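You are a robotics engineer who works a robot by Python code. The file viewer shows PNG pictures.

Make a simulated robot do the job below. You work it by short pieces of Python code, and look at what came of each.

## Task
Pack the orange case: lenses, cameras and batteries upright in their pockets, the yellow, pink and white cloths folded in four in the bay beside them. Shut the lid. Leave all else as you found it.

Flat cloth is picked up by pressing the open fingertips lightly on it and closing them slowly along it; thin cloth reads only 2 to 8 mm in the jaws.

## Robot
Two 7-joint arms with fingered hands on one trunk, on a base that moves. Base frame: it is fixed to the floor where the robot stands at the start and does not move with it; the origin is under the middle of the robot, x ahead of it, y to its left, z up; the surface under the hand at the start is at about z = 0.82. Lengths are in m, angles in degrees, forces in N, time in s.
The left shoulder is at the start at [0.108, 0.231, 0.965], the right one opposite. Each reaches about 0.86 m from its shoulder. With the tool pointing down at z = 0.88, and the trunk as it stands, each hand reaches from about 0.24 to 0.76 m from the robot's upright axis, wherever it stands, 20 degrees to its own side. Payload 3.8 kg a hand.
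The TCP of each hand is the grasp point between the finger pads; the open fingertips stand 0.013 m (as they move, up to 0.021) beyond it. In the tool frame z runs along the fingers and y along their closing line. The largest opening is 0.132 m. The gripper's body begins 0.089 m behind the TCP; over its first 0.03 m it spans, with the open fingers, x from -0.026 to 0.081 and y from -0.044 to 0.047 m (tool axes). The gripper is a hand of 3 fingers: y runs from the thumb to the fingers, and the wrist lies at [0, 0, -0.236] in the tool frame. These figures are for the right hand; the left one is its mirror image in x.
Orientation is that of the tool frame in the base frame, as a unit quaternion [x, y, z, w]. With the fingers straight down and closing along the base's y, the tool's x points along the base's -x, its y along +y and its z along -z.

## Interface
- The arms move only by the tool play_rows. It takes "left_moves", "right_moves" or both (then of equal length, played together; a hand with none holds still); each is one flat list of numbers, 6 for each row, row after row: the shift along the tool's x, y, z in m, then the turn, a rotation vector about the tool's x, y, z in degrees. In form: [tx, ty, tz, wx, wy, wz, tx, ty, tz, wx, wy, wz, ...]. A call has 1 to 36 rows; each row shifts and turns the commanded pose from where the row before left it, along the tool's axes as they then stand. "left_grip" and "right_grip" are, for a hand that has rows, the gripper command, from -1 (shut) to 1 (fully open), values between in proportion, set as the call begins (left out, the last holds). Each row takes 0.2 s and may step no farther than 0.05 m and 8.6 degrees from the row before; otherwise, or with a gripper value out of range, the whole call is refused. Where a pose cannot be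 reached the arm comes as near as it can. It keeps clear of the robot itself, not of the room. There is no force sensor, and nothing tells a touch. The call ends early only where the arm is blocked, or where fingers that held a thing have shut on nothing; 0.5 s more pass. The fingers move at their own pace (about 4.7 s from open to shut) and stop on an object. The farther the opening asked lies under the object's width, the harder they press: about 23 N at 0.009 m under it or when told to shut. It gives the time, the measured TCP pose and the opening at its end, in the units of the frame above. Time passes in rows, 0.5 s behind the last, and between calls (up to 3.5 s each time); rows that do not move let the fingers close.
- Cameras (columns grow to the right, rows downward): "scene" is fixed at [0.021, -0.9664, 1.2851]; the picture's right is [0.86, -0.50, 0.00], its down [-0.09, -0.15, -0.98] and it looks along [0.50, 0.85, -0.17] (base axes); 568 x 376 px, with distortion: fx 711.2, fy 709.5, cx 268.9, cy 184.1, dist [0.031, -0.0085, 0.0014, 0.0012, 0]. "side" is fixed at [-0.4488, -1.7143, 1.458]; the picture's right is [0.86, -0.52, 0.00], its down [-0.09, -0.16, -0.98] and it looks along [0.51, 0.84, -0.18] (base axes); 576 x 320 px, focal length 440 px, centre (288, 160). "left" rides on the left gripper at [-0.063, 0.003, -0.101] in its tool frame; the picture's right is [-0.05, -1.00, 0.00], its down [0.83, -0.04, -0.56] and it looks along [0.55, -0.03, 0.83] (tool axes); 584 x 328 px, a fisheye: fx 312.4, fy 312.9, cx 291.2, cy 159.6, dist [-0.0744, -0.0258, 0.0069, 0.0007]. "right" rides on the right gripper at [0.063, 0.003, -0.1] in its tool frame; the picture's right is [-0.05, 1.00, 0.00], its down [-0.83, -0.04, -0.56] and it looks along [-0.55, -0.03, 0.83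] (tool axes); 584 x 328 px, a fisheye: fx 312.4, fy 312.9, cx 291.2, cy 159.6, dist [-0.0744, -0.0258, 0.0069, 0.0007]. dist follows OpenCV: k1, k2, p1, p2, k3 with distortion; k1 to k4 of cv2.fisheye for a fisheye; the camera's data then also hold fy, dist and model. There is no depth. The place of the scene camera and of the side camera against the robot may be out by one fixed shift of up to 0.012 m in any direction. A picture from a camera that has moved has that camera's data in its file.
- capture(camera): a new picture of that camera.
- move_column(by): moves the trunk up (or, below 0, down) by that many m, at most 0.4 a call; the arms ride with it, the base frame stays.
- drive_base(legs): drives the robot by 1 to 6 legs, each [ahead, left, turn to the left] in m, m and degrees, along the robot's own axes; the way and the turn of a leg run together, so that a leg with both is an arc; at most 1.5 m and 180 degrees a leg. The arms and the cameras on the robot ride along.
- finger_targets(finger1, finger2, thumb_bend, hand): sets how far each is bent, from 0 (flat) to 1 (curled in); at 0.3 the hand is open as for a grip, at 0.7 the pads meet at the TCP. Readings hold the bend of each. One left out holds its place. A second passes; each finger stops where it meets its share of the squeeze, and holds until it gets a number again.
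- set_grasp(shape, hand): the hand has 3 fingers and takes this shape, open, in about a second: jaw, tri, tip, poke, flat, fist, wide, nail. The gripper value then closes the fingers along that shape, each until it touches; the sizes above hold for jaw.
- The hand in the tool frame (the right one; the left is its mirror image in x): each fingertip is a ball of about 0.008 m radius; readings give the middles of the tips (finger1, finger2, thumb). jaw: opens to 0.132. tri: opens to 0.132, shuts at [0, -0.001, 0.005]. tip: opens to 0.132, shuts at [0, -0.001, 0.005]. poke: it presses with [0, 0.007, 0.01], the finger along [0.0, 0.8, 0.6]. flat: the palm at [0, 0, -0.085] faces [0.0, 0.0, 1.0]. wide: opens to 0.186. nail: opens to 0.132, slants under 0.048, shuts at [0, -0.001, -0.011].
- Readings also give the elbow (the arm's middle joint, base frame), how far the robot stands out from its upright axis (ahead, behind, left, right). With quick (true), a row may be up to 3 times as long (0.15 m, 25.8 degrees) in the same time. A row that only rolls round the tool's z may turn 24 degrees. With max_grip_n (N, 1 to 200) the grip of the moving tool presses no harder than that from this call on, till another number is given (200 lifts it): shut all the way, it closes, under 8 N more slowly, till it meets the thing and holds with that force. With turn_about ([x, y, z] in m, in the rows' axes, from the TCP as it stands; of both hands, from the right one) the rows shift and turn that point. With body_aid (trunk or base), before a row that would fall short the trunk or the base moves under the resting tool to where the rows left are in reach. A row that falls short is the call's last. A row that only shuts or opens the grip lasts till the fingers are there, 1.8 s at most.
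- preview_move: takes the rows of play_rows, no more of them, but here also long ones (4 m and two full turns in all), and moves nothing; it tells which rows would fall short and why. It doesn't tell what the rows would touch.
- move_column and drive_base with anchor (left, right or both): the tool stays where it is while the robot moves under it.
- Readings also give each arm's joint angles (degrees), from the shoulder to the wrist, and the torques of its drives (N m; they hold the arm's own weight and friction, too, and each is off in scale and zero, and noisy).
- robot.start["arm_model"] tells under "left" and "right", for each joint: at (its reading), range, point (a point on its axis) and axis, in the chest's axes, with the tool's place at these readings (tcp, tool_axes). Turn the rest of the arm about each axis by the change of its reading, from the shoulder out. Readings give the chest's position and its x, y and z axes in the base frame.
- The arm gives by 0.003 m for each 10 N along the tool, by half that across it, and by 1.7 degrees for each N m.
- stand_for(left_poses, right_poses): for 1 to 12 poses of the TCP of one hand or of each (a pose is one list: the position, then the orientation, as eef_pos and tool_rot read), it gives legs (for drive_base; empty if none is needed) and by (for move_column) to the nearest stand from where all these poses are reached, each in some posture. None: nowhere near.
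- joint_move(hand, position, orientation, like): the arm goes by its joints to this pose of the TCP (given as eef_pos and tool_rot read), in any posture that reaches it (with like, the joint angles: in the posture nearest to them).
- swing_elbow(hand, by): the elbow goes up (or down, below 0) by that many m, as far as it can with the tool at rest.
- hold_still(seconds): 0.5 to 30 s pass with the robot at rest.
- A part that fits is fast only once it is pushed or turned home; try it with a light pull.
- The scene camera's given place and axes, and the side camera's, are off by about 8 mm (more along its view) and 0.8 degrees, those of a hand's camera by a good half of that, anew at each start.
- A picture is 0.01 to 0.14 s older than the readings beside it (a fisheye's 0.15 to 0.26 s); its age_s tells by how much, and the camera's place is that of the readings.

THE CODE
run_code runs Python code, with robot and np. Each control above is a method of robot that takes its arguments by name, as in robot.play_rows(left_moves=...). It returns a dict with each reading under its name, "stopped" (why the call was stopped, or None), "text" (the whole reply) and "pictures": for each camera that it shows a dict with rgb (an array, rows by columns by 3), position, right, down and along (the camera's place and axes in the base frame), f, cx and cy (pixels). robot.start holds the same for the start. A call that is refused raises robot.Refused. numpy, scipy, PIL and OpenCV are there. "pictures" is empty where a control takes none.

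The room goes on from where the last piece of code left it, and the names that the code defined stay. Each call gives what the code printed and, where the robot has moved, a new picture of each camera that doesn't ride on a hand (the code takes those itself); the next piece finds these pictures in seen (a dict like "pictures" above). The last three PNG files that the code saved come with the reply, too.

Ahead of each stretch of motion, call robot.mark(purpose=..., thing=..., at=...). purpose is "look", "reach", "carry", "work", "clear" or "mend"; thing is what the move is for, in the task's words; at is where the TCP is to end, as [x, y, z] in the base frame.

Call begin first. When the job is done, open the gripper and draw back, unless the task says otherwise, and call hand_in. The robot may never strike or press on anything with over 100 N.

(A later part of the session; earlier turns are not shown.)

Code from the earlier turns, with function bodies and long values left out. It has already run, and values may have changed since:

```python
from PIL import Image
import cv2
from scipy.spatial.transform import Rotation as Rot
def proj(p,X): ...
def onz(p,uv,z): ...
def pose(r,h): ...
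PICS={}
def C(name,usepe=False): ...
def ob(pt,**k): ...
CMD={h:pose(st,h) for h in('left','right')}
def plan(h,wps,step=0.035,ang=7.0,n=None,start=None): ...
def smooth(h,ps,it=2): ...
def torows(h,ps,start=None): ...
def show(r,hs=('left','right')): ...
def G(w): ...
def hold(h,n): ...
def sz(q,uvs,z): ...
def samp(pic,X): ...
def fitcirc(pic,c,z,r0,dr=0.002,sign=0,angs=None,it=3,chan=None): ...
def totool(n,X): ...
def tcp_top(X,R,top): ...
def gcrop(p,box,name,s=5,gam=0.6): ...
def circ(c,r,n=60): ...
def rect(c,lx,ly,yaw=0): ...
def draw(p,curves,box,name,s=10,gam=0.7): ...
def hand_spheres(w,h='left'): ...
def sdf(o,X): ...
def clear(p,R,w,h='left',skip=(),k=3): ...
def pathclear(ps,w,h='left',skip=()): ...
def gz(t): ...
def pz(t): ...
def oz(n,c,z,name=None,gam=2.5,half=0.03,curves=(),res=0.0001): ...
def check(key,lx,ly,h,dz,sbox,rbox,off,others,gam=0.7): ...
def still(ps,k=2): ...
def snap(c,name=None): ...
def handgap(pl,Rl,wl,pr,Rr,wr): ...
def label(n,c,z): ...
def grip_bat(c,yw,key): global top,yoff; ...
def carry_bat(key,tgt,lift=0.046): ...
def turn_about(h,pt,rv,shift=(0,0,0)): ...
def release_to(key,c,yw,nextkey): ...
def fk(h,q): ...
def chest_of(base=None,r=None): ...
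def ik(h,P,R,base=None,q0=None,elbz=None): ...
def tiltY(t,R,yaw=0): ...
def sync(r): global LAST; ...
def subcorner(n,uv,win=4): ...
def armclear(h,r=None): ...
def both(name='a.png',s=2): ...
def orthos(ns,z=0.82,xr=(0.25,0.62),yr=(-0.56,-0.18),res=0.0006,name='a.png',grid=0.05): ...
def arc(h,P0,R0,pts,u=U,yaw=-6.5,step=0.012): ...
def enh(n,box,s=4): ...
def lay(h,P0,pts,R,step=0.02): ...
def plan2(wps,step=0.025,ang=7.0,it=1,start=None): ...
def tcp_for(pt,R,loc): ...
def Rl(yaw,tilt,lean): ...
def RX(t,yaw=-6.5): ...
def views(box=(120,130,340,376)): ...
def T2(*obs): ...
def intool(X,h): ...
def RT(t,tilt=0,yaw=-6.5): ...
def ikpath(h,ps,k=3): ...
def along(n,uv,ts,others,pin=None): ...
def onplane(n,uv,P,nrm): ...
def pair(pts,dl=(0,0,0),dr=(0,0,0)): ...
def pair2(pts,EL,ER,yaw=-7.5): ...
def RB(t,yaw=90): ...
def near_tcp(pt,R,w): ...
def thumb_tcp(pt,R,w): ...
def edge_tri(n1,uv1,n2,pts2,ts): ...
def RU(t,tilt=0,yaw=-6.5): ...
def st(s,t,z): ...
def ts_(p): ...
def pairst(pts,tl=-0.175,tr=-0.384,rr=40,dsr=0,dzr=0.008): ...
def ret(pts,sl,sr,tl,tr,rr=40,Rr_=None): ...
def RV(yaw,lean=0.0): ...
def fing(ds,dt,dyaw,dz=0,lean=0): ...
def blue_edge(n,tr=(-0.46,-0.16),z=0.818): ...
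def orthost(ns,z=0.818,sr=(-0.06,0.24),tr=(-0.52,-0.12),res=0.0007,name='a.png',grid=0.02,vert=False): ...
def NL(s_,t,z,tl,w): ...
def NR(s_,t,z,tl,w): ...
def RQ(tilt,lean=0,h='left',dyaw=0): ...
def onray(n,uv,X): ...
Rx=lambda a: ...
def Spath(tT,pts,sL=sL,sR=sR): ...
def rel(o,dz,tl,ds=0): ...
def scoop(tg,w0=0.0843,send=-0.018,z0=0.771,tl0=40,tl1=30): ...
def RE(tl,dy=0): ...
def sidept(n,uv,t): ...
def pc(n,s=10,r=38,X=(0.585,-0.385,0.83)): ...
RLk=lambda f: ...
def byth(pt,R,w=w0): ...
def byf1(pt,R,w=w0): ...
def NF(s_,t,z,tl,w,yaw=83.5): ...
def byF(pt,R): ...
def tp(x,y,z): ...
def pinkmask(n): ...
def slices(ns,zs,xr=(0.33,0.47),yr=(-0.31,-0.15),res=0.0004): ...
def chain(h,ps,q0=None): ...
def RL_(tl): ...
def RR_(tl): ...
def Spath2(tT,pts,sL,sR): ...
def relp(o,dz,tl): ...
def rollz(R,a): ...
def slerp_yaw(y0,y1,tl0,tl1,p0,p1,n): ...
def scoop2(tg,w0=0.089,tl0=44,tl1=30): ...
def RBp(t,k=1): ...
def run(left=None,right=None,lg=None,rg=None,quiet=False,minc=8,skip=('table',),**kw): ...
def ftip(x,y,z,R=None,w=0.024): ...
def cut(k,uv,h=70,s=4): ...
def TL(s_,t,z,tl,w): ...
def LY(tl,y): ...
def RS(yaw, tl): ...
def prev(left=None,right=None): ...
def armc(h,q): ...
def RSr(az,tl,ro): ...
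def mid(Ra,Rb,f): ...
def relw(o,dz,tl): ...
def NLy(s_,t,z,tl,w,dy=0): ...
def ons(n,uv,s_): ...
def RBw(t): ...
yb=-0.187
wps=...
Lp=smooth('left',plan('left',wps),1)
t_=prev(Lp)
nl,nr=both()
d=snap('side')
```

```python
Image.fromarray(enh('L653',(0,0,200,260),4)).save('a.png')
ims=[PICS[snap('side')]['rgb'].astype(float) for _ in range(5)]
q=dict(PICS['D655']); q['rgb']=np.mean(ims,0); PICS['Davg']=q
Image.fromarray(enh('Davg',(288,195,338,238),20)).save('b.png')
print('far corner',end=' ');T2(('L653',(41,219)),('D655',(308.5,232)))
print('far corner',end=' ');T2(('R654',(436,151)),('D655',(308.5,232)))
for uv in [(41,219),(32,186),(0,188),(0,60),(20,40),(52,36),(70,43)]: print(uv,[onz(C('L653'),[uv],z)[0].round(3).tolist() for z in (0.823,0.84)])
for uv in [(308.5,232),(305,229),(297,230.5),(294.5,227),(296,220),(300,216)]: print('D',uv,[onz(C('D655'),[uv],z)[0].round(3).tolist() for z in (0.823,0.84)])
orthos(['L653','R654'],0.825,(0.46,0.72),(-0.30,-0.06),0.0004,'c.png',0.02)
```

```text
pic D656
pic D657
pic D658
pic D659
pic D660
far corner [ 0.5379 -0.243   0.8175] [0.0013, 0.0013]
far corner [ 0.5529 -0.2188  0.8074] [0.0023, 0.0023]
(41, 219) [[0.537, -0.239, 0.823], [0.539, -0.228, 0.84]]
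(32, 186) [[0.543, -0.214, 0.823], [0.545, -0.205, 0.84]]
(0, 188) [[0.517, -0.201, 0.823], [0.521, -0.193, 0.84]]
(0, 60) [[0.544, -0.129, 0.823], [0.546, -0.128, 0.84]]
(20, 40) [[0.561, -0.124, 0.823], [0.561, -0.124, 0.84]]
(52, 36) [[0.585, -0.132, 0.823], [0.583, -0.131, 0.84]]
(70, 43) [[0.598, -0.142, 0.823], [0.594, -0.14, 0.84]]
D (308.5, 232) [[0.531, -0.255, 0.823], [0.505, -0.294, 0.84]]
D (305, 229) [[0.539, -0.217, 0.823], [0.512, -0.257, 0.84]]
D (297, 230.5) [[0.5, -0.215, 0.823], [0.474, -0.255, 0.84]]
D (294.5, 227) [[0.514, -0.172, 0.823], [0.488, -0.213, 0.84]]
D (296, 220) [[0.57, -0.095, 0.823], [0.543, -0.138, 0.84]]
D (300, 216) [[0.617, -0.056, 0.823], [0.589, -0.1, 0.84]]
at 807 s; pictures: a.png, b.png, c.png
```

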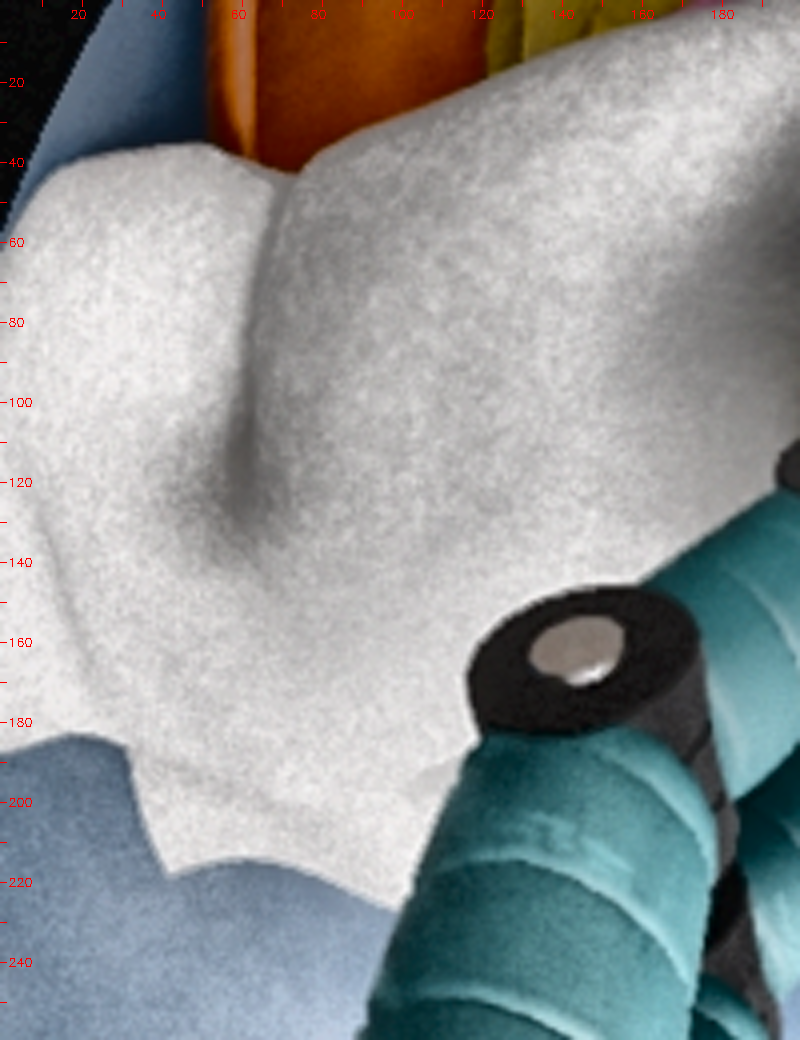

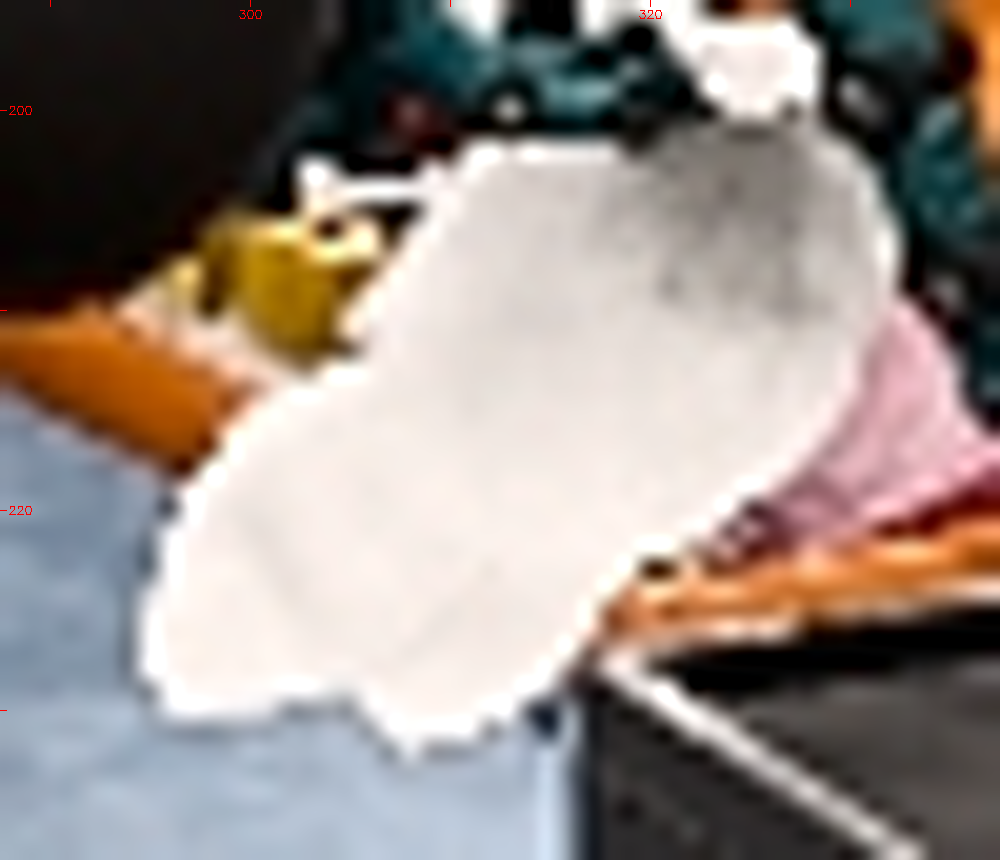

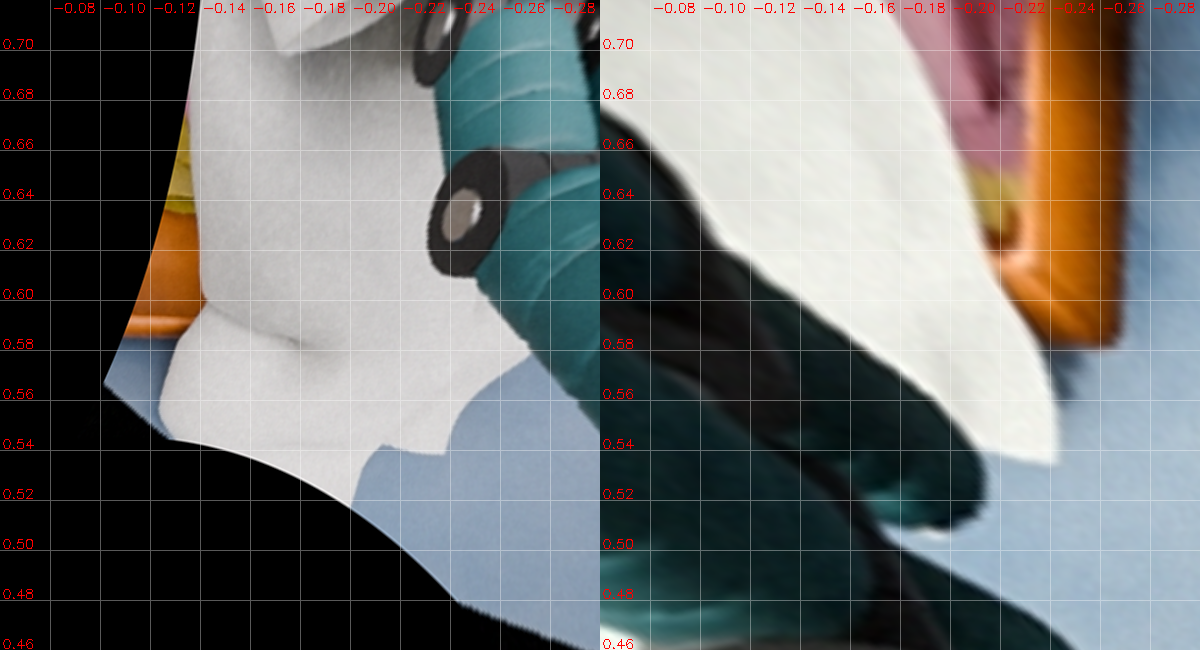

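```python
wps=[((0.69,yb,0.946),RBw(58),0.017),((0.728,yb,0.946),RBw(61),0.013)]
Lp=plan('left',wps)
print(len(Lp),pathclear(Lp,0,'left'))
t_=prev(Lp); print(t_[:60]); assert t_.startswith('every row')
r=run(left=still(Lp,2),lg=-1,minc=15)
nl,nr=both(); d=snap('side'); Image.fromarray(enh(d,(290,190,360,235),14)).save('b.png')
Image.fromarray(enh(nr,(340,140,490,290),6)).save('c.png')
```

```text
6 [('shelf', 49.4), ('wallF', 72.3), ('items', 85.9), ('lidR', 86.2)]
every row is in reach
left fingertips at the last pose, as n
left pos [ 0.7284 -0.1866  0.9452] err mm [ 0.4  0.4 -0.8] deg 0.2 w 0.0 bend [0.71, 0.7, 0.7] elb [0.3271, 0.0147, 1.1729] q [125.2, 47.3, -113.3, 73.7, 42.9, -44.1, -82.8]
t 808.7 stopped None chest [-0.0631, -0.2534, 1.0904] base [-0.0972, -0.2487, -7.8]
pic L661
pic R662
pic D663
at 809 s; pictures: scene, side, a.png, b.png, c.png
```

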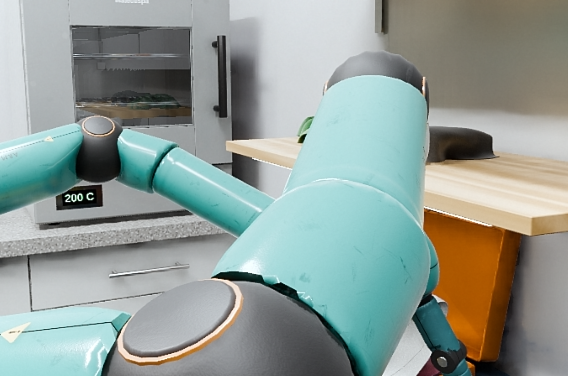

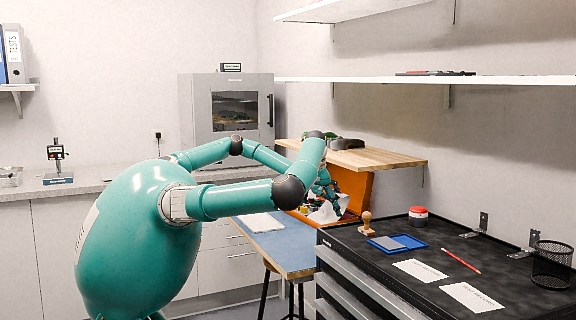

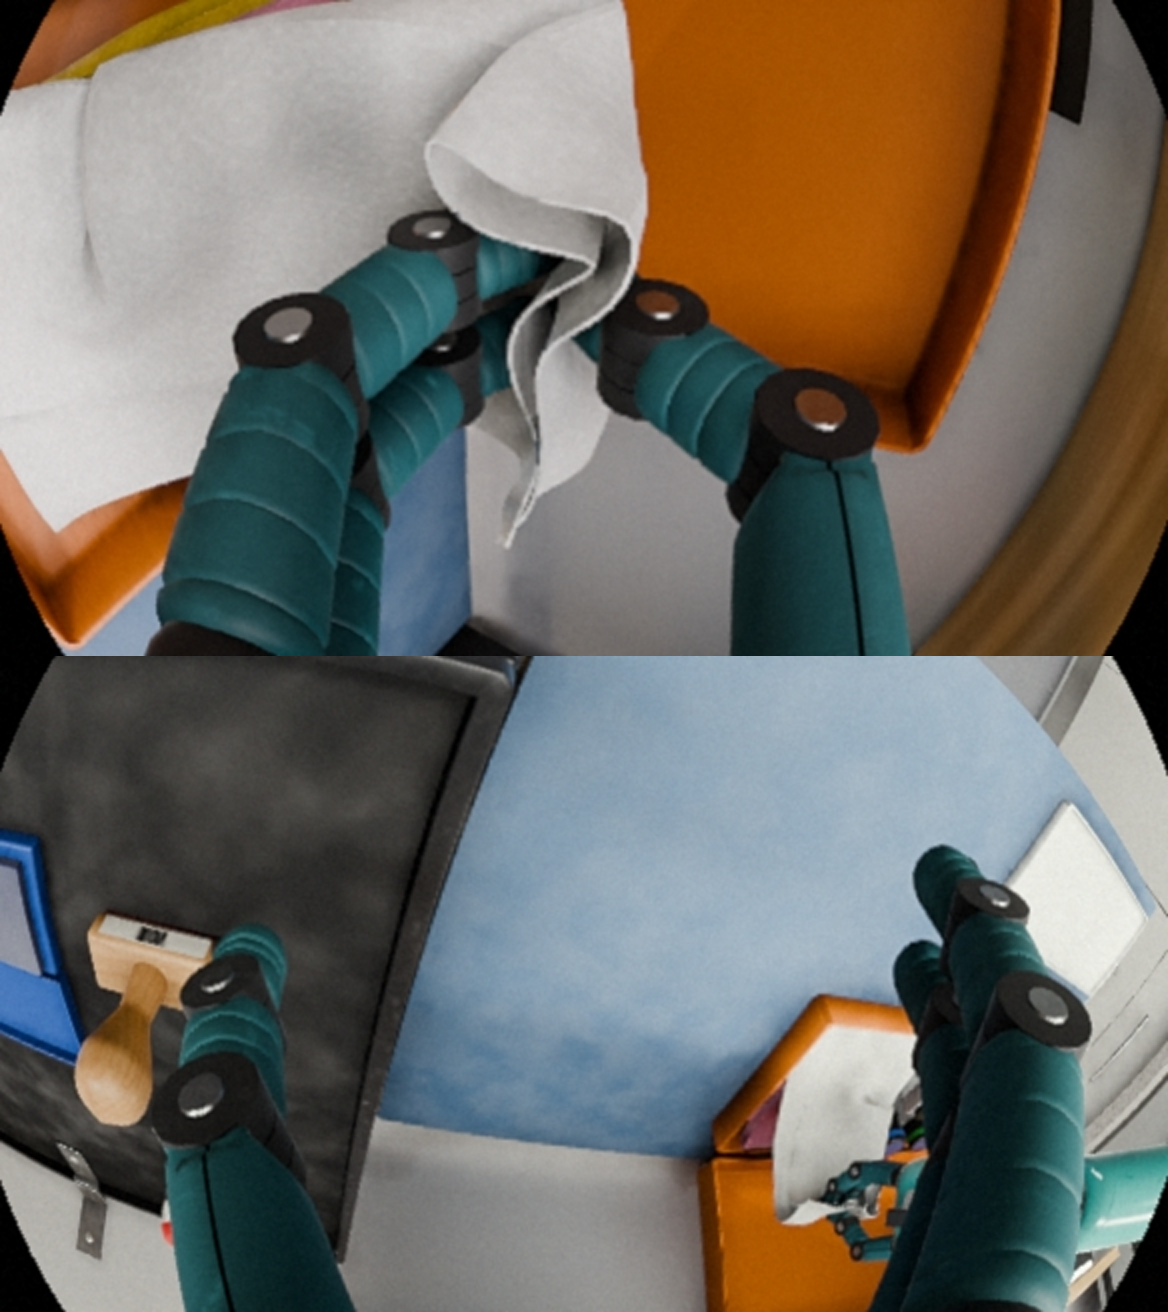

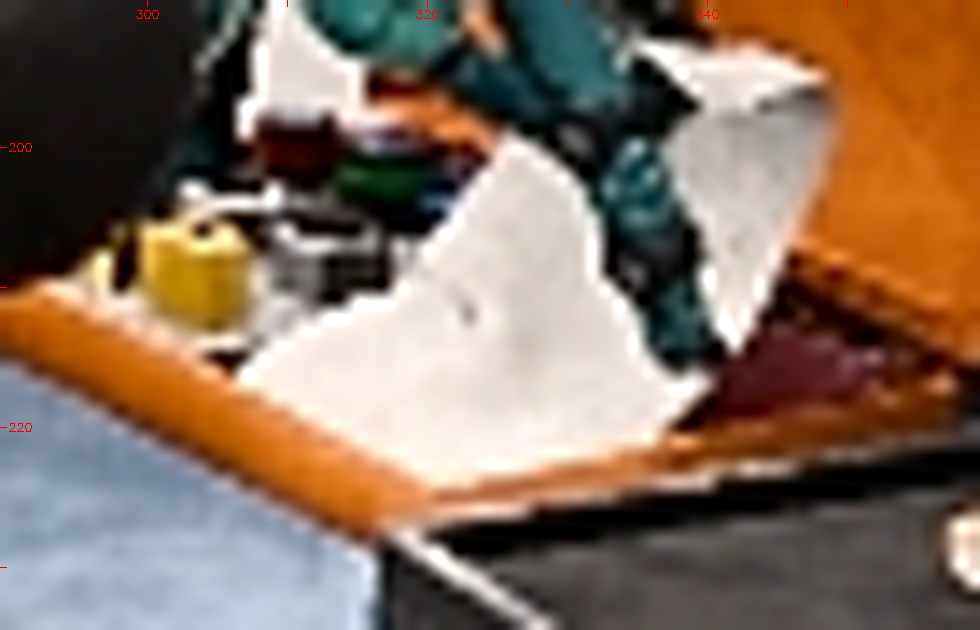

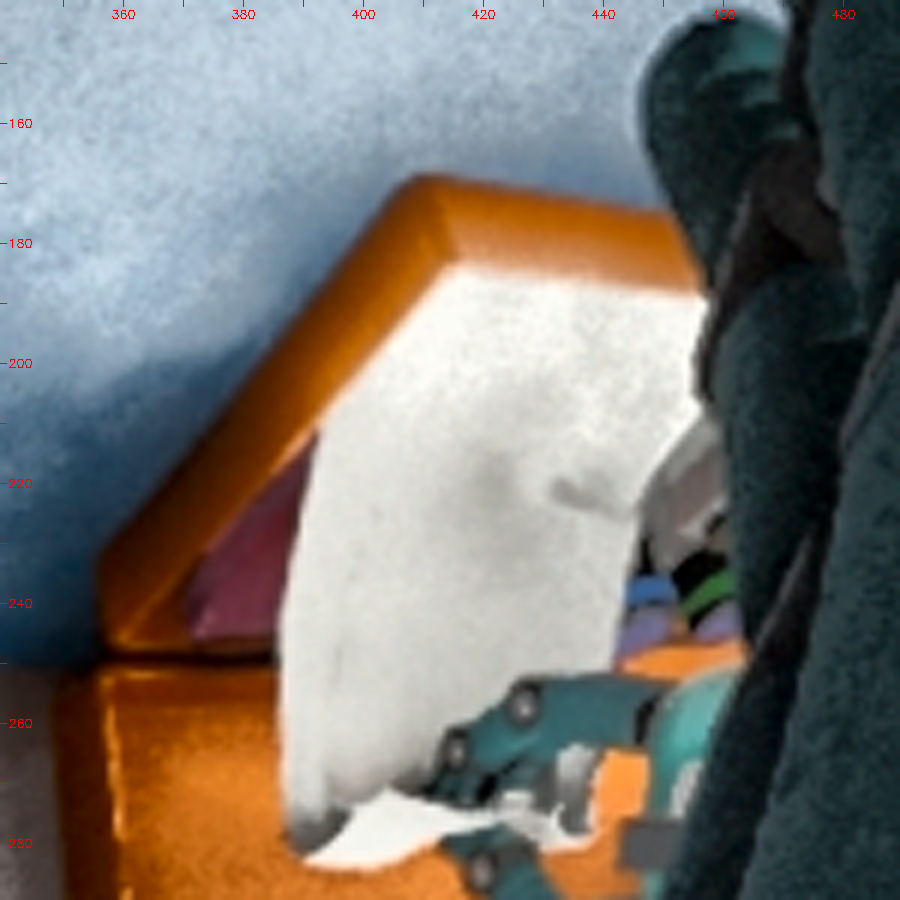

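```python
Image.fromarray(enh('L661',(0,0,200,300),4)).save('a.png')
for uv in [(29,266),(0,222),(0,207),(40,205),(90,240),(0,48),(45,38),(90,15)]: print(uv,[onz(C('L661'),[uv],z)[0].round(3).tolist() for z in (0.825,0.84,0.855)])
orthos(['L661'],0.84,(0.57,0.80),(-0.29,-0.08),0.0003,'c.png',0.02)
X=T2(('L661',(45,38)),('R662',(445,225)))
X=T2(('L661',(45,38)),('D663',(317.5,211)))
```

```text
(29, 266) [[0.611, -0.25, 0.825], [0.614, -0.239, 0.84], [0.616, -0.227, 0.855]]
(0, 222) [[0.61, -0.21, 0.825], [0.613, -0.202, 0.84], [0.616, -0.194, 0.855]]
(0, 207) [[0.617, -0.203, 0.825], [0.619, -0.195, 0.84], [0.621, -0.188, 0.855]]
(40, 205) [[0.646, -0.221, 0.825], [0.646, -0.212, 0.84], [0.645, -0.203, 0.855]]
(90, 240) [[0.669, -0.27, 0.825], [0.666, -0.256, 0.84], [0.664, -0.243, 0.855]]
(0, 48) [[0.649, -0.122, 0.825], [0.648, -0.122, 0.84], [0.647, -0.122, 0.855]]
(45, 38) [[0.681, -0.131, 0.825], [0.678, -0.13, 0.84], [0.674, -0.129, 0.855]]
(90, 15) [[0.714, -0.129, 0.825], [0.707, -0.128, 0.84], [0.701, -0.127, 0.855]]
[ 0.671  -0.129   0.8727] [0.0013, 0.0013]
[ 0.6701 -0.1274  0.8585] [0.0035, 0.0035]
at 809 s; pictures: a.png, c.png
```

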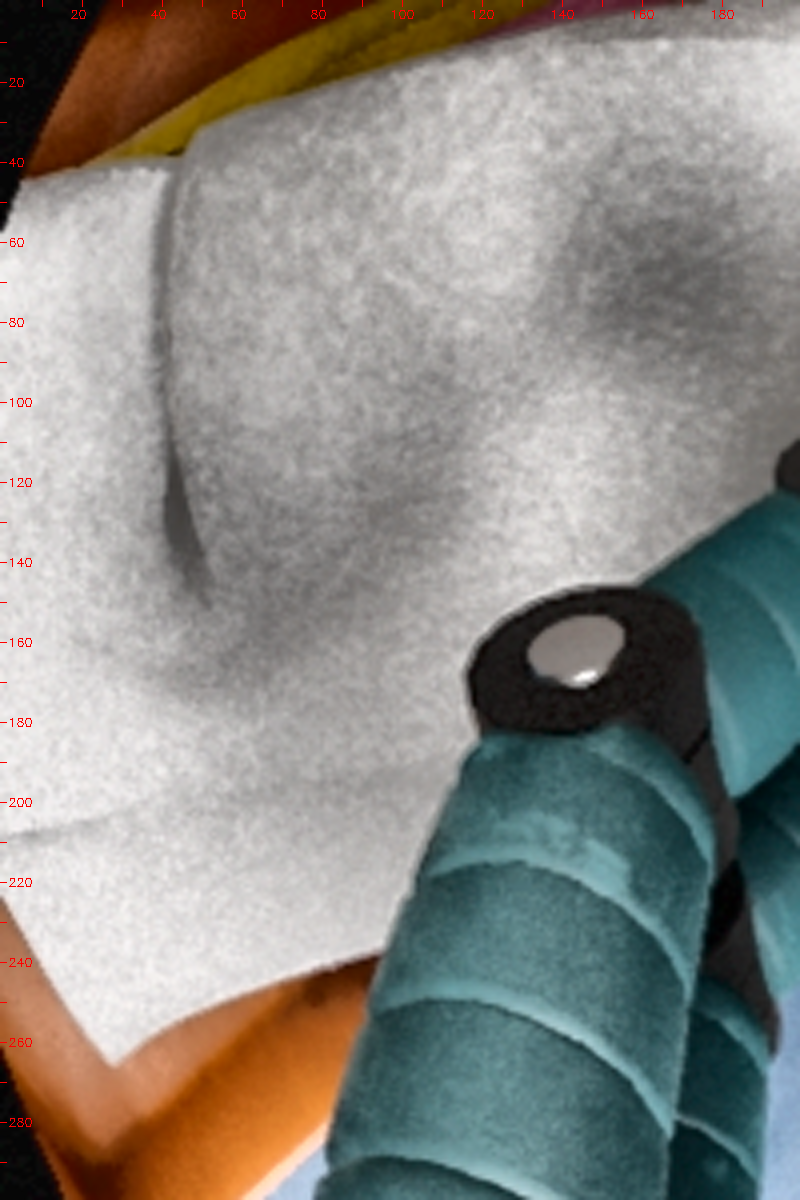

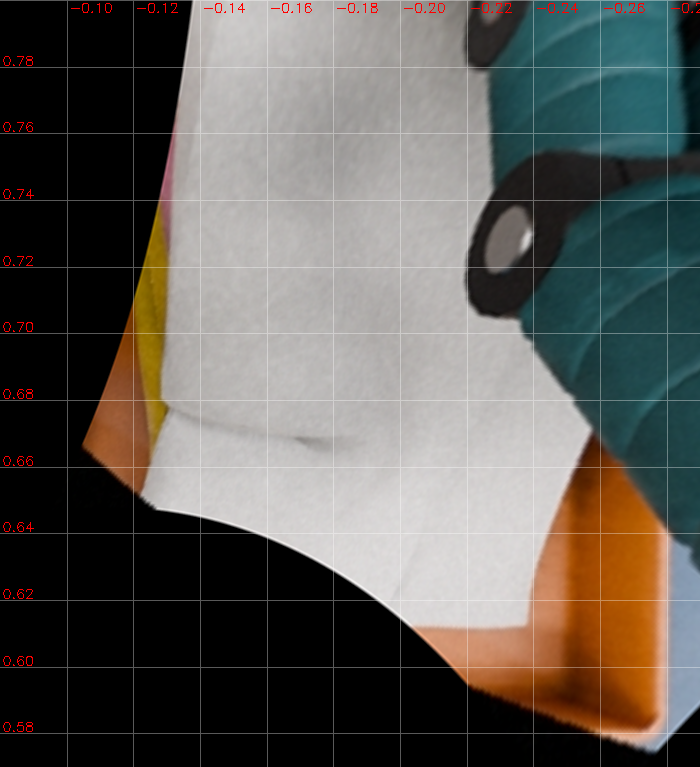

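```python
def Lyaw(tl,dy): return Rot.from_euler('z',dy,degrees=True)*RBw(tl)
def rtip(x,y,z,R,w=0.0,jaw=-1): return (tcp_for([x,y,z],R,[0,jaw*(w/2+0.008),0.004]),R)
for pl,Rl_,nm in [(np.array([0.728,yb,0.946]),Lyaw(61,0),'now'),(np.array([0.728,yb,0.946]),Lyaw(61,-25),'yaw25'),(np.array([0.728,yb+0.01,0.95]),Lyaw(61,-35),'yaw35'),(np.array([0.705,yb+0.01,0.975]),Lyaw(70,-25),'up,yaw25')]:
    print(nm,clear(pl,Rl_,0,'left')[:2])
    for tl,ln,dy in [(35,0,0),(35,10,0),(35,20,0),(42,10,0),(35,10,30),(30,30,0)]:
        R=RQ(tl,ln,'right',dy); out=[]
        for x,y in [(0.64,-0.16),(0.64,-0.18),(0.635,-0.22)]:
            p,_=rtip(x,y,0.862,R); out.append((round(handgap(pl,Rl_,0,p,R,0),3),clear(p,R,0,'right',('table',))[0]))
        print('   ',tl,ln,dy,out)
```

```text
now [('shelf', 49.4), ('items', 85.9)]
    35 0 0 [(-0.038, ('shelf', 31.8)), (-0.031, ('wallR', 26.1)), (-0.005, ('wallR', 9.8))]
    35 10 0 [(-0.034, ('wallF', 32.4)), (-0.022, ('wallR', 26.1)), (0.0, ('wallR', 9.6))]
    35 20 0 [(-0.025, ('wallF', 30.6)), (-0.012, ('wallR', 25.8)), (0.008, ('wallR', 9.0))]
    42 10 0 [(-0.021, ('wallF', 32.5)), (-0.014, ('wallR', 19.8)), (0.005, ('wallR', 3.9))]
    35 10 30 [(-0.025, ('wallF', 22.4)), (-0.012, ('wallF', 22.7)), (0.012, ('wallR', 14.2))]
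    30 30 0 [(-0.02, ('wallF', 27.4)), (-0.009, ('wallF', 27.8)), (0.014, ('wallR', 11.7))]
yaw25 [('shelf', 43.7), ('items', 66.8)]
    35 0 0 [(-0.018, ('shelf', 31.8)), (-0.012, ('wallR', 26.1)), (0.021, ('wallR', 9.8))]
    35 10 0 [(-0.01, ('wallF', 32.4)), (-0.004, ('wallR', 26.1)), (0.026, ('wallR', 9.6))]
    35 20 0 [(0.001, ('wallF', 30.6)), (0.006, ('wallR', 25.8)), (0.031, ('wallR', 9.0))]
    42 10 0 [(-0.006, ('wallF', 32.5)), (0.0, ('wallR', 19.8)), (0.031, ('wallR', 3.9))]
    35 10 30 [(-0.001, ('wallF', 22.4)), (0.012, ('wallF', 22.7)), (0.041, ('wallR', 14.2))]
    30 30 0 [(0.004, ('wallF', 27.4)), (0.015, ('wallF', 27.8)), (0.035, ('wallR', 11.7))]
yaw35 [('shelf', 34.6), ('items', 57.9)]
    35 0 0 [(-0.006, ('shelf', 31.8)), (0.005, ('wallR', 26.1)), (0.04, ('wallR', 9.8))]
    35 10 0 [(0.003, ('wallF', 32.4)), (0.012, ('wallR', 26.1)), (0.045, ('wallR', 9.6))]
    35 20 0 [(0.013, ('wallF', 30.6)), (0.021, ('wallR', 25.8)), (0.049, ('wallR', 9.0))]
    42 10 0 [(0.006, ('wallF', 32.5)), (0.018, ('wallR', 19.8)), (0.05, ('wallR', 3.9))]
    35 10 30 [(0.021, ('wallF', 22.4)), (0.033, ('wallF', 22.7)), (0.057, ('wallR', 14.2))]
    30 30 0 [(0.023, ('wallF', 27.4)), (0.028, ('wallF', 27.8)), (0.051, ('wallR', 11.7))]
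up,yaw25 [('shelf', 63.6), ('items', 76.4)]
    35 0 0 [(-0.017, ('shelf', 31.8)), (-0.004, ('wallR', 26.1)), (0.026, ('wallR', 9.8))]
    35 10 0 [(-0.011, ('wallF', 32.4)), (-0.003, ('wallR', 26.1)), (0.029, ('wallR', 9.6))]
    35 20 0 [(-0.002, ('wallF', 30.6)), (0.005, ('wallR', 25.8)), (0.032, ('wallR', 9.0))]
    42 10 0 [(-0.007, ('wallF', 32.5)), (0.002, ('wallR', 19.8)), (0.036, ('wallR', 3.9))]
    35 10 30 [(0.004, ('wallF', 22.4)), (0.014, ('wallF', 22.7)), (0.04, ('wallR', 14.2))]
    30 30 0 [(0.007, ('wallF', 27.4)), (0.013, ('wallF', 27.8)), (0.034, ('wallR', 11.7))]
at 809 s; pictures: none, as the robot has not moved
```

```python
def fakecam(h,p,R,ref):
    c=dict(C(ref)); p0,R0=pose(PICS[ref]['r'],h); T=R*R0.inv()
    c['position']=p+T.apply(np.array(c['position'])-p0)
    for k in ('right','down','along'): c[k]=T.apply(np.array(c[k]))
    return c
tailpts=np.array([[0.611,-0.245,0.83],[0.60,-0.19,0.84],[0.62,-0.115,0.845],[0.677,-0.13,0.865],[0.667,-0.185,0.86],[0.67,-0.25,0.855]])
ims=[]
for pos,(tl,ln,dy),w in [((0.585,-0.31,0.93),(35,15,30),0.06),((0.60,-0.30,0.935),(40,10,20),0.132),((0.61,-0.29,0.93),(45,0,10),0.132),((0.60,-0.28,0.92),(38,12,30),0.1)]:
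    R=RQ(tl,ln,'right',dy); p=np.array(pos); c=fakecam('right',p,R,'R662')
    im=np.full((328,584,3),200,np.uint8)
    Sp=hand_spheres(w,'right')[:54]; X=p+R.apply(Sp[:,:3]); uv=proj(c,X); dist=np.linalg.norm(X-np.array(c['position']),axis=1)
    for (u,v),rr,dd in zip(uv,Sp[:,3],dist):
        if abs(u)<2000: cv2.circle(im,(int(u),int(v)),int(312*rr/dd),(0,110,110),-1)
    uv=proj(c,tailpts); cv2.polylines(im,[uv.astype(np.int32)],True,(255,0,0),2)
    ims.append(im); print(pos,np.round(c['position'],3),round(handgap(*CMD['left'],0,p,R,w),3),clear(p,R,w,'right',('table',))[:2])
Image.fromarray(np.vstack([np.hstack(ims[:2]),np.hstack(ims[2:])])).save('a.png')
```

```text
(0.585, -0.31, 0.93) [ 0.51  -0.382  0.977] 0.063 [('shelf', -11.5), ('wallF', 74.1)]
(0.6, -0.3, 0.935) [ 0.526 -0.37   0.986] 0.023 [('shelf', -18.0), ('wallR', 82.1)]
(0.61, -0.29, 0.93) [ 0.543 -0.359  0.991] -0.0 [('shelf', -1.9), ('wallR', 63.1)]
(0.6, -0.28, 0.92) [ 0.528 -0.356  0.966] 0.031 [('shelf', -6.9), ('wallR', 53.3)]
at 809 s; pictures: a.png
```

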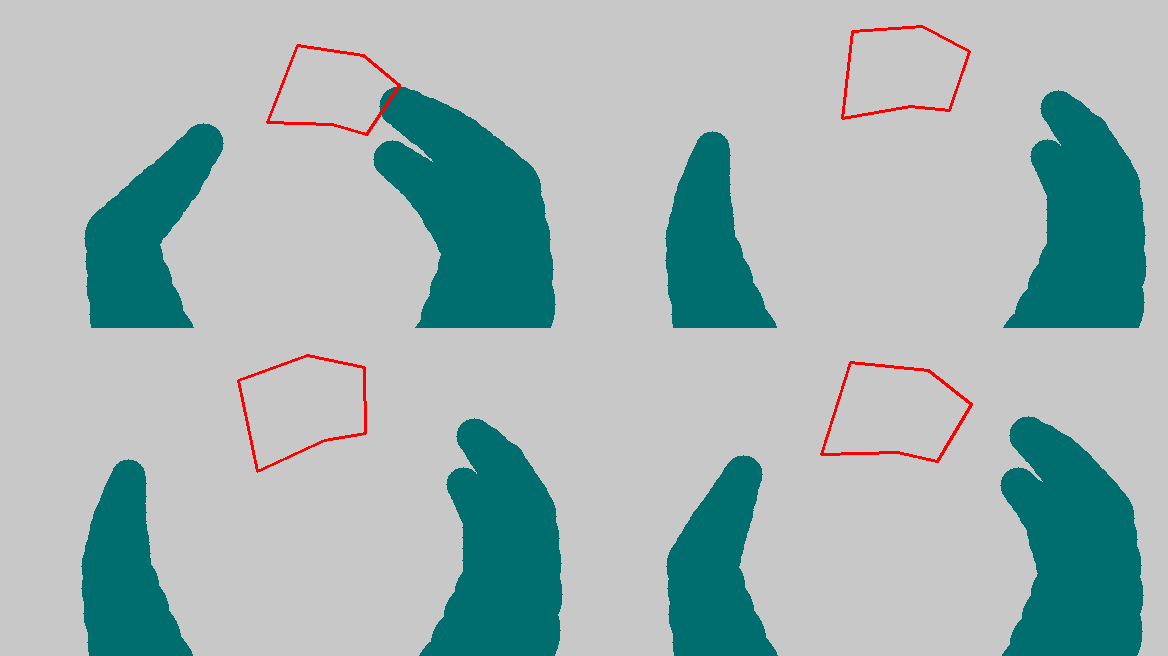

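```python
Rf=RQ(37,20,'right',30)
wps=[((0.44,-0.45,0.985),RQ(22,14,'right',27),0.03),((0.52,-0.35,0.925),RQ(33,19,'right',30),0.028),((0.578,-0.285,0.902),Rf,0.018)]
Rp=smooth('right',plan('right',wps),1)
ws=[max(0.05,0.132-0.0056*i) for i in range(len(Rp))]
print(len(Rp),pathclear(Rp,0.132,'right'),pathclear(Rp,0.05,'right'))
print([round(handgap(*CMD['left'],0,p,R,w_),3) for (p,R),w_ in zip(Rp,ws)])
q=None
for p,R in Rp[::3]+[Rp[-1]]:
    q,e,el=ik('right',p,R,q0=q); print(q.astype(int).tolist(),e,el,armc('right',q))
print(prev(right=Rp)[:80])
p,R=Rp[-1]; c=fakecam('right',p,R,'R662'); print(np.round(c['position'],3),proj(c,tailpts).round(0).tolist())
```

```text
16 [('chest', 24.3), ('shelf', 32.5), ('table', 49.4), ('wallR', 62.2)] [('shelf', 32.5), ('wallF', 40.9), ('wallR', 41.1), ('chest', 46.3)]
[0.247, 0.226, 0.206, 0.187, 0.172, 0.158, 0.145, 0.133, 0.123, 0.115, 0.106, 0.098, 0.09, 0.081, 0.073, 0.065]
[108, 77, -56, 104, 103, -89, -62] 0.0 [ 0.135 -0.752  1.157] {}
[103, 69, -56, 101, 99, -77, -64] 0.0 [ 0.166 -0.733  1.128] {}
[101, 61, -58, 95, 94, -69, -67] 0.0 [ 0.196 -0.704  1.1  ] {'shelf': 0.083}
[99, 52, -59, 87, 91, -61, -73] 0.0 [ 0.221 -0.671  1.074] {'chest': 0.091, 'shelf': 0.058}
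[100, 45, -60, 77, 91, -59, -77] 0.0 [ 0.24  -0.634  1.062] {'chest': 0.074, 'shelf': 0.038}
[101, 37, -60, 66, 92, -57, -82] 0.0 [ 0.256 -0.593  1.054] {'chest': 0.063, 'shelf': 0.032}
[101, 37, -60, 66, 92, -57, -82] 0.0 [ 0.256 -0.593  1.054] {'chest': 0.063, 'shelf': 0.032}
every row is in reach
right fingertips at the last pose, as now bent (base frame
[ 0.5   -0.359  0.94 ] [[278.0, 65.0], [354.0, 75.0], [394.0, 102.0], [353.0, 152.0], [316.0, 145.0], [243.0, 147.0]]
at 809 s; pictures: scene, side
```

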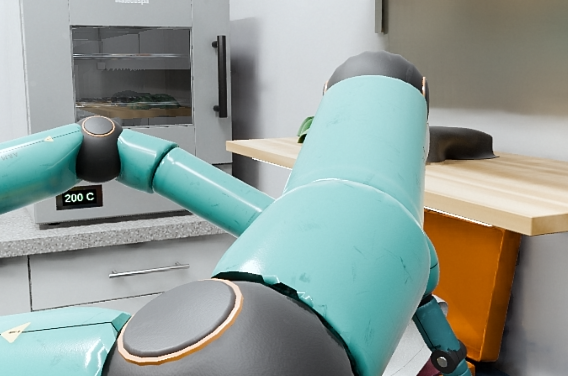

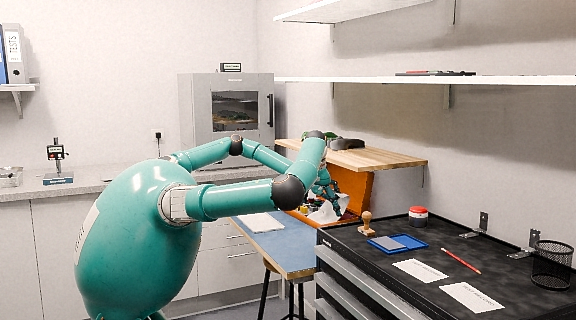

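```python
robot.mark(purpose='mend',thing='white cloth: line up the inner layer',at=[0.64,-0.18,0.868])
r=run(right=still(Rp,1),rg=G(0.06))
print(armclear('right'))
nl,nr=both(); Image.fromarray(enh(nr,(200,0,460,220),4)).save('c.png')
s=snap('scene'); Image.fromarray(enh(s,(280,250,500,376),5)).save('b.png')
```

```text
right pos [ 0.5784 -0.2849  0.9018] err mm [ 0.4  0.1 -0.2] deg 0.2 w 0.0597 bend [0.52, 0.52, 0.52] elb [0.2562, -0.5909, 1.0511] q [100.6, 36.2, -58.5, 65.7, 91.1, -57.6, -82.4]
t 812.5 stopped None chest [-0.0634, -0.2535, 1.0911] base [-0.0972, -0.2487, -7.8]
{'chest': 0.063, 'shelf': 0.03}
pic L664
pic R665
pic S666
at 813 s; pictures: scene, side, a.png, c.png, b.png
```

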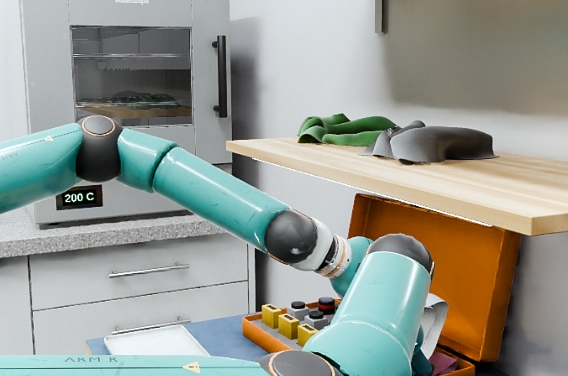

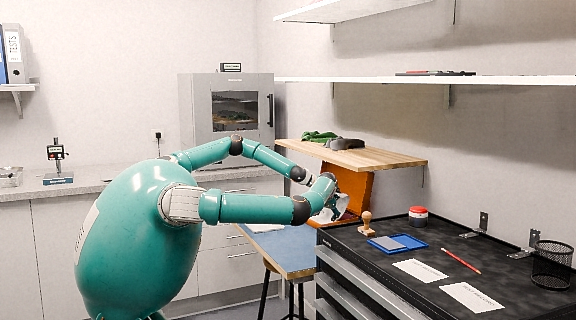

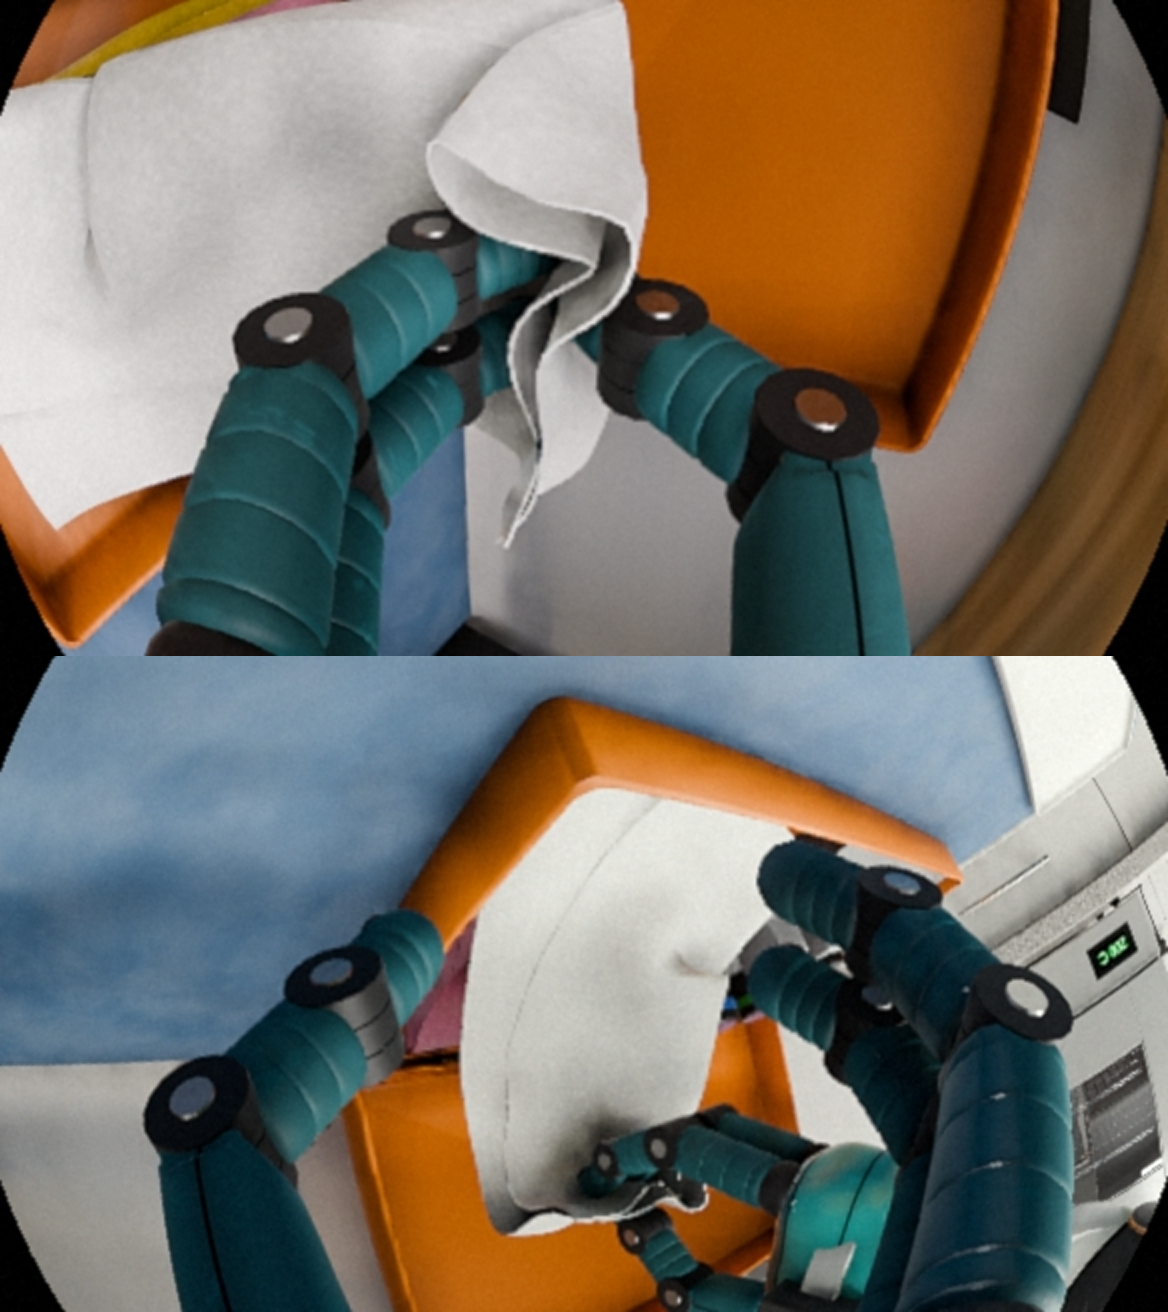

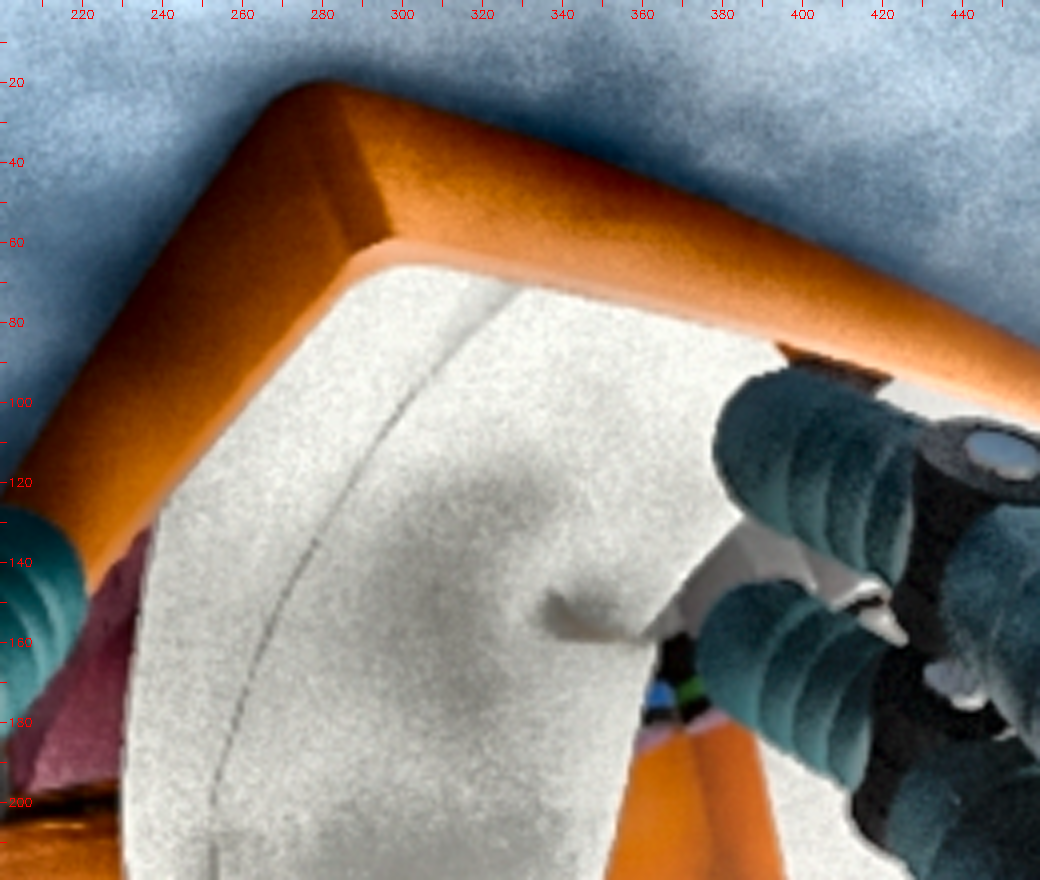

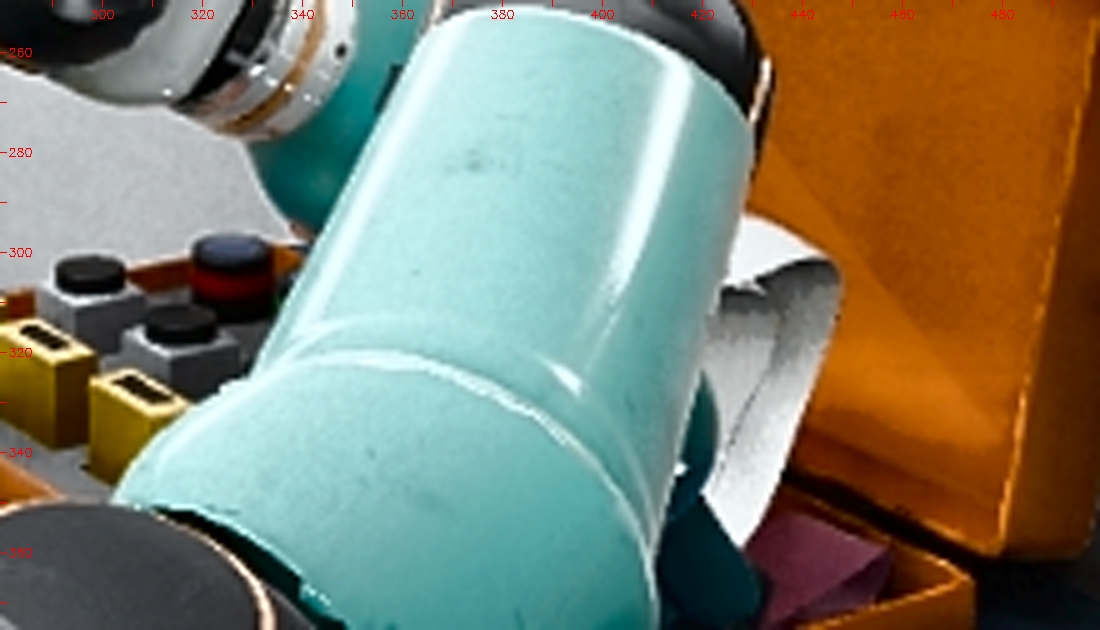

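```python
EU=[(328,72),(312,86),(298,104),(285,124),(274,143),(264,162),(257,182),(253,202),(253,235),(255,262),(262,277)]
for uv in [(0,207),(20,205),(45,199),(70,195),(95,191),(115,188)]:
    edge_tri('L664',uv,'R665',EU,np.arange(0.10,0.28,0.0005))
print('lower')
EL=[(239,128),(234,155),(231,185),(231,215),(236,250),(246,283)]
for uv in [(60,250),(80,243),(94,239)]:
    edge_tri('L664',uv,'R665',EL,np.arange(0.10,0.28,0.0005))
print('spine')
ES=[(393,86),(400,100),(395,120),(385,131),(372,146),(363,160),(358,185),(351,222)]
for uv in [(8,44),(25,40),(45,37),(60,29),(90,17),(120,9)]:
    edge_tri('L664',uv,'R665',ES,np.arange(0.08,0.28,0.0005))
print('pleat apex'); T2(('L664',(52,150)),('R665',(334,153)));T2(('L664',(44,120)),('R665',(342,157)))
print(ts_(CMD['left'][0]), 'head corner'); T2(('L664',(253,273)),('R665',(252,290)))
```

```text
(0, 207) [ 0.6169 -0.201   0.8298] px 0.3 [324.  76.]
(20, 205) [ 0.6323 -0.2076  0.8334] px 0.1 [307.  92.]
(45, 199) [ 0.6508 -0.2121  0.8396] px 0.1 [292. 113.]
(70, 195) [ 0.6668 -0.2163  0.8465] px 0.3 [280. 132.]
(95, 191) [ 0.6815 -0.2195  0.854 ] px 0.3 [271. 150.]
(115, 188) [ 0.6927 -0.2221  0.8597] px 0.0 [264. 163.]
lower
(60, 250) [ 0.6419 -0.2475  0.8394] px 29.1 [257. 105.]
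(80, 243) [ 0.658  -0.2516  0.8425] px 6.8 [243. 123.]
(94, 239) [ 0.6681 -0.2527  0.8471] px 0.2 [238. 136.]
spine
(8, 44) [ 0.6511 -0.1226  0.8667] px 0.1 [378. 139.]
(25, 40) [ 0.66   -0.1252  0.8699] px 0.2 [371. 147.]
(45, 37) [ 0.6693 -0.1281  0.875 ] px 0.2 [365. 157.]
(60, 29) [ 0.6757 -0.1276  0.8788] px 0.0 [362. 163.]
(90, 17) [ 0.6861 -0.127   0.889 ] px 0.2 [360. 178.]
(120, 9) [ 0.6951 -0.1273  0.898 ] px 0.1 [357. 190.]
pleat apex
[ 0.6618 -0.1756  0.8712] [0.0004, 0.0004]
[ 0.664  -0.1624  0.8732] [0.002, 0.002]
[ 0.4143 -0.1034  0.946 ] head corner
[ 0.712  -0.2565  0.9452] [0.0058, 0.0058]
at 813 s; pictures: none, as the robot has not moved
```

```python
res=[]
stroke=[(0.643,-0.178,0.880),(0.643,-0.178,0.853),(0.639,-0.210,0.849)]
for ldy in (0,-10,-20):
    pl,Rl_=np.array([0.728,yb,0.946]),Lyaw(61,ldy)
    for tl in (25,32,40,48):
        for ln in (10,20,30,40):
            for dy in (15,30,45,60):
                R=RQ(tl,ln,'right',dy); g=[];c=[]
                for x,y,z in stroke:
                    p,_=rtip(x,y,z,R); g.append(handgap(pl,Rl_,0,p,R,0)); c.append(clear(p,R,0,'right',('table',))[0][1]/1000)
                Sp=hand_spheres(0,'right'); X=R.apply(Sp[:,:3]); low=X[:,2]-Sp[:,3]; k=np.argmin(low)
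                res.append((min(min(g),min(c)*2),ldy,tl,ln,dy,round(min(g),3),round(min(c),3),int(k)))
for ldy in (0,-10,-20):
    print([r_[1:] for r_ in sorted([r_ for r_ in res if r_[1]==ldy],reverse=True)[:5]])
```

```text
[(0, 40, 40, 15, 0.001, -0.001, 18), (0, 48, 30, 30, -0.004, -0.001, 18), (0, 40, 30, 45, -0.01, -0.004, 18), (0, 48, 40, 30, 0.009, -0.005, 65), (0, 40, 40, 30, -0.002, -0.005, 18)]
[(-10, 48, 10, 45, 0.003, 0.0, 18), (-10, 48, 20, 45, -0.001, 0.001, 18), (-10, 40, 40, 15, 0.005, -0.001, 18), (-10, 32, 40, 15, -0.003, 0.004, 18), (-10, 48, 30, 30, 0.006, -0.001, 18)]
[(-20, 40, 20, 30, 0.006, 0.004, 18), (-20, 32, 40, 15, 0.005, 0.004, 18), (-20, 40, 10, 45, 0.005, 0.007, 18), (-20, 40, 30, 30, 0.006, 0.002, 18), (-20, 48, 20, 45, 0.015, 0.001, 18)]
at 813 s; pictures: none, as the robot has not moved
```

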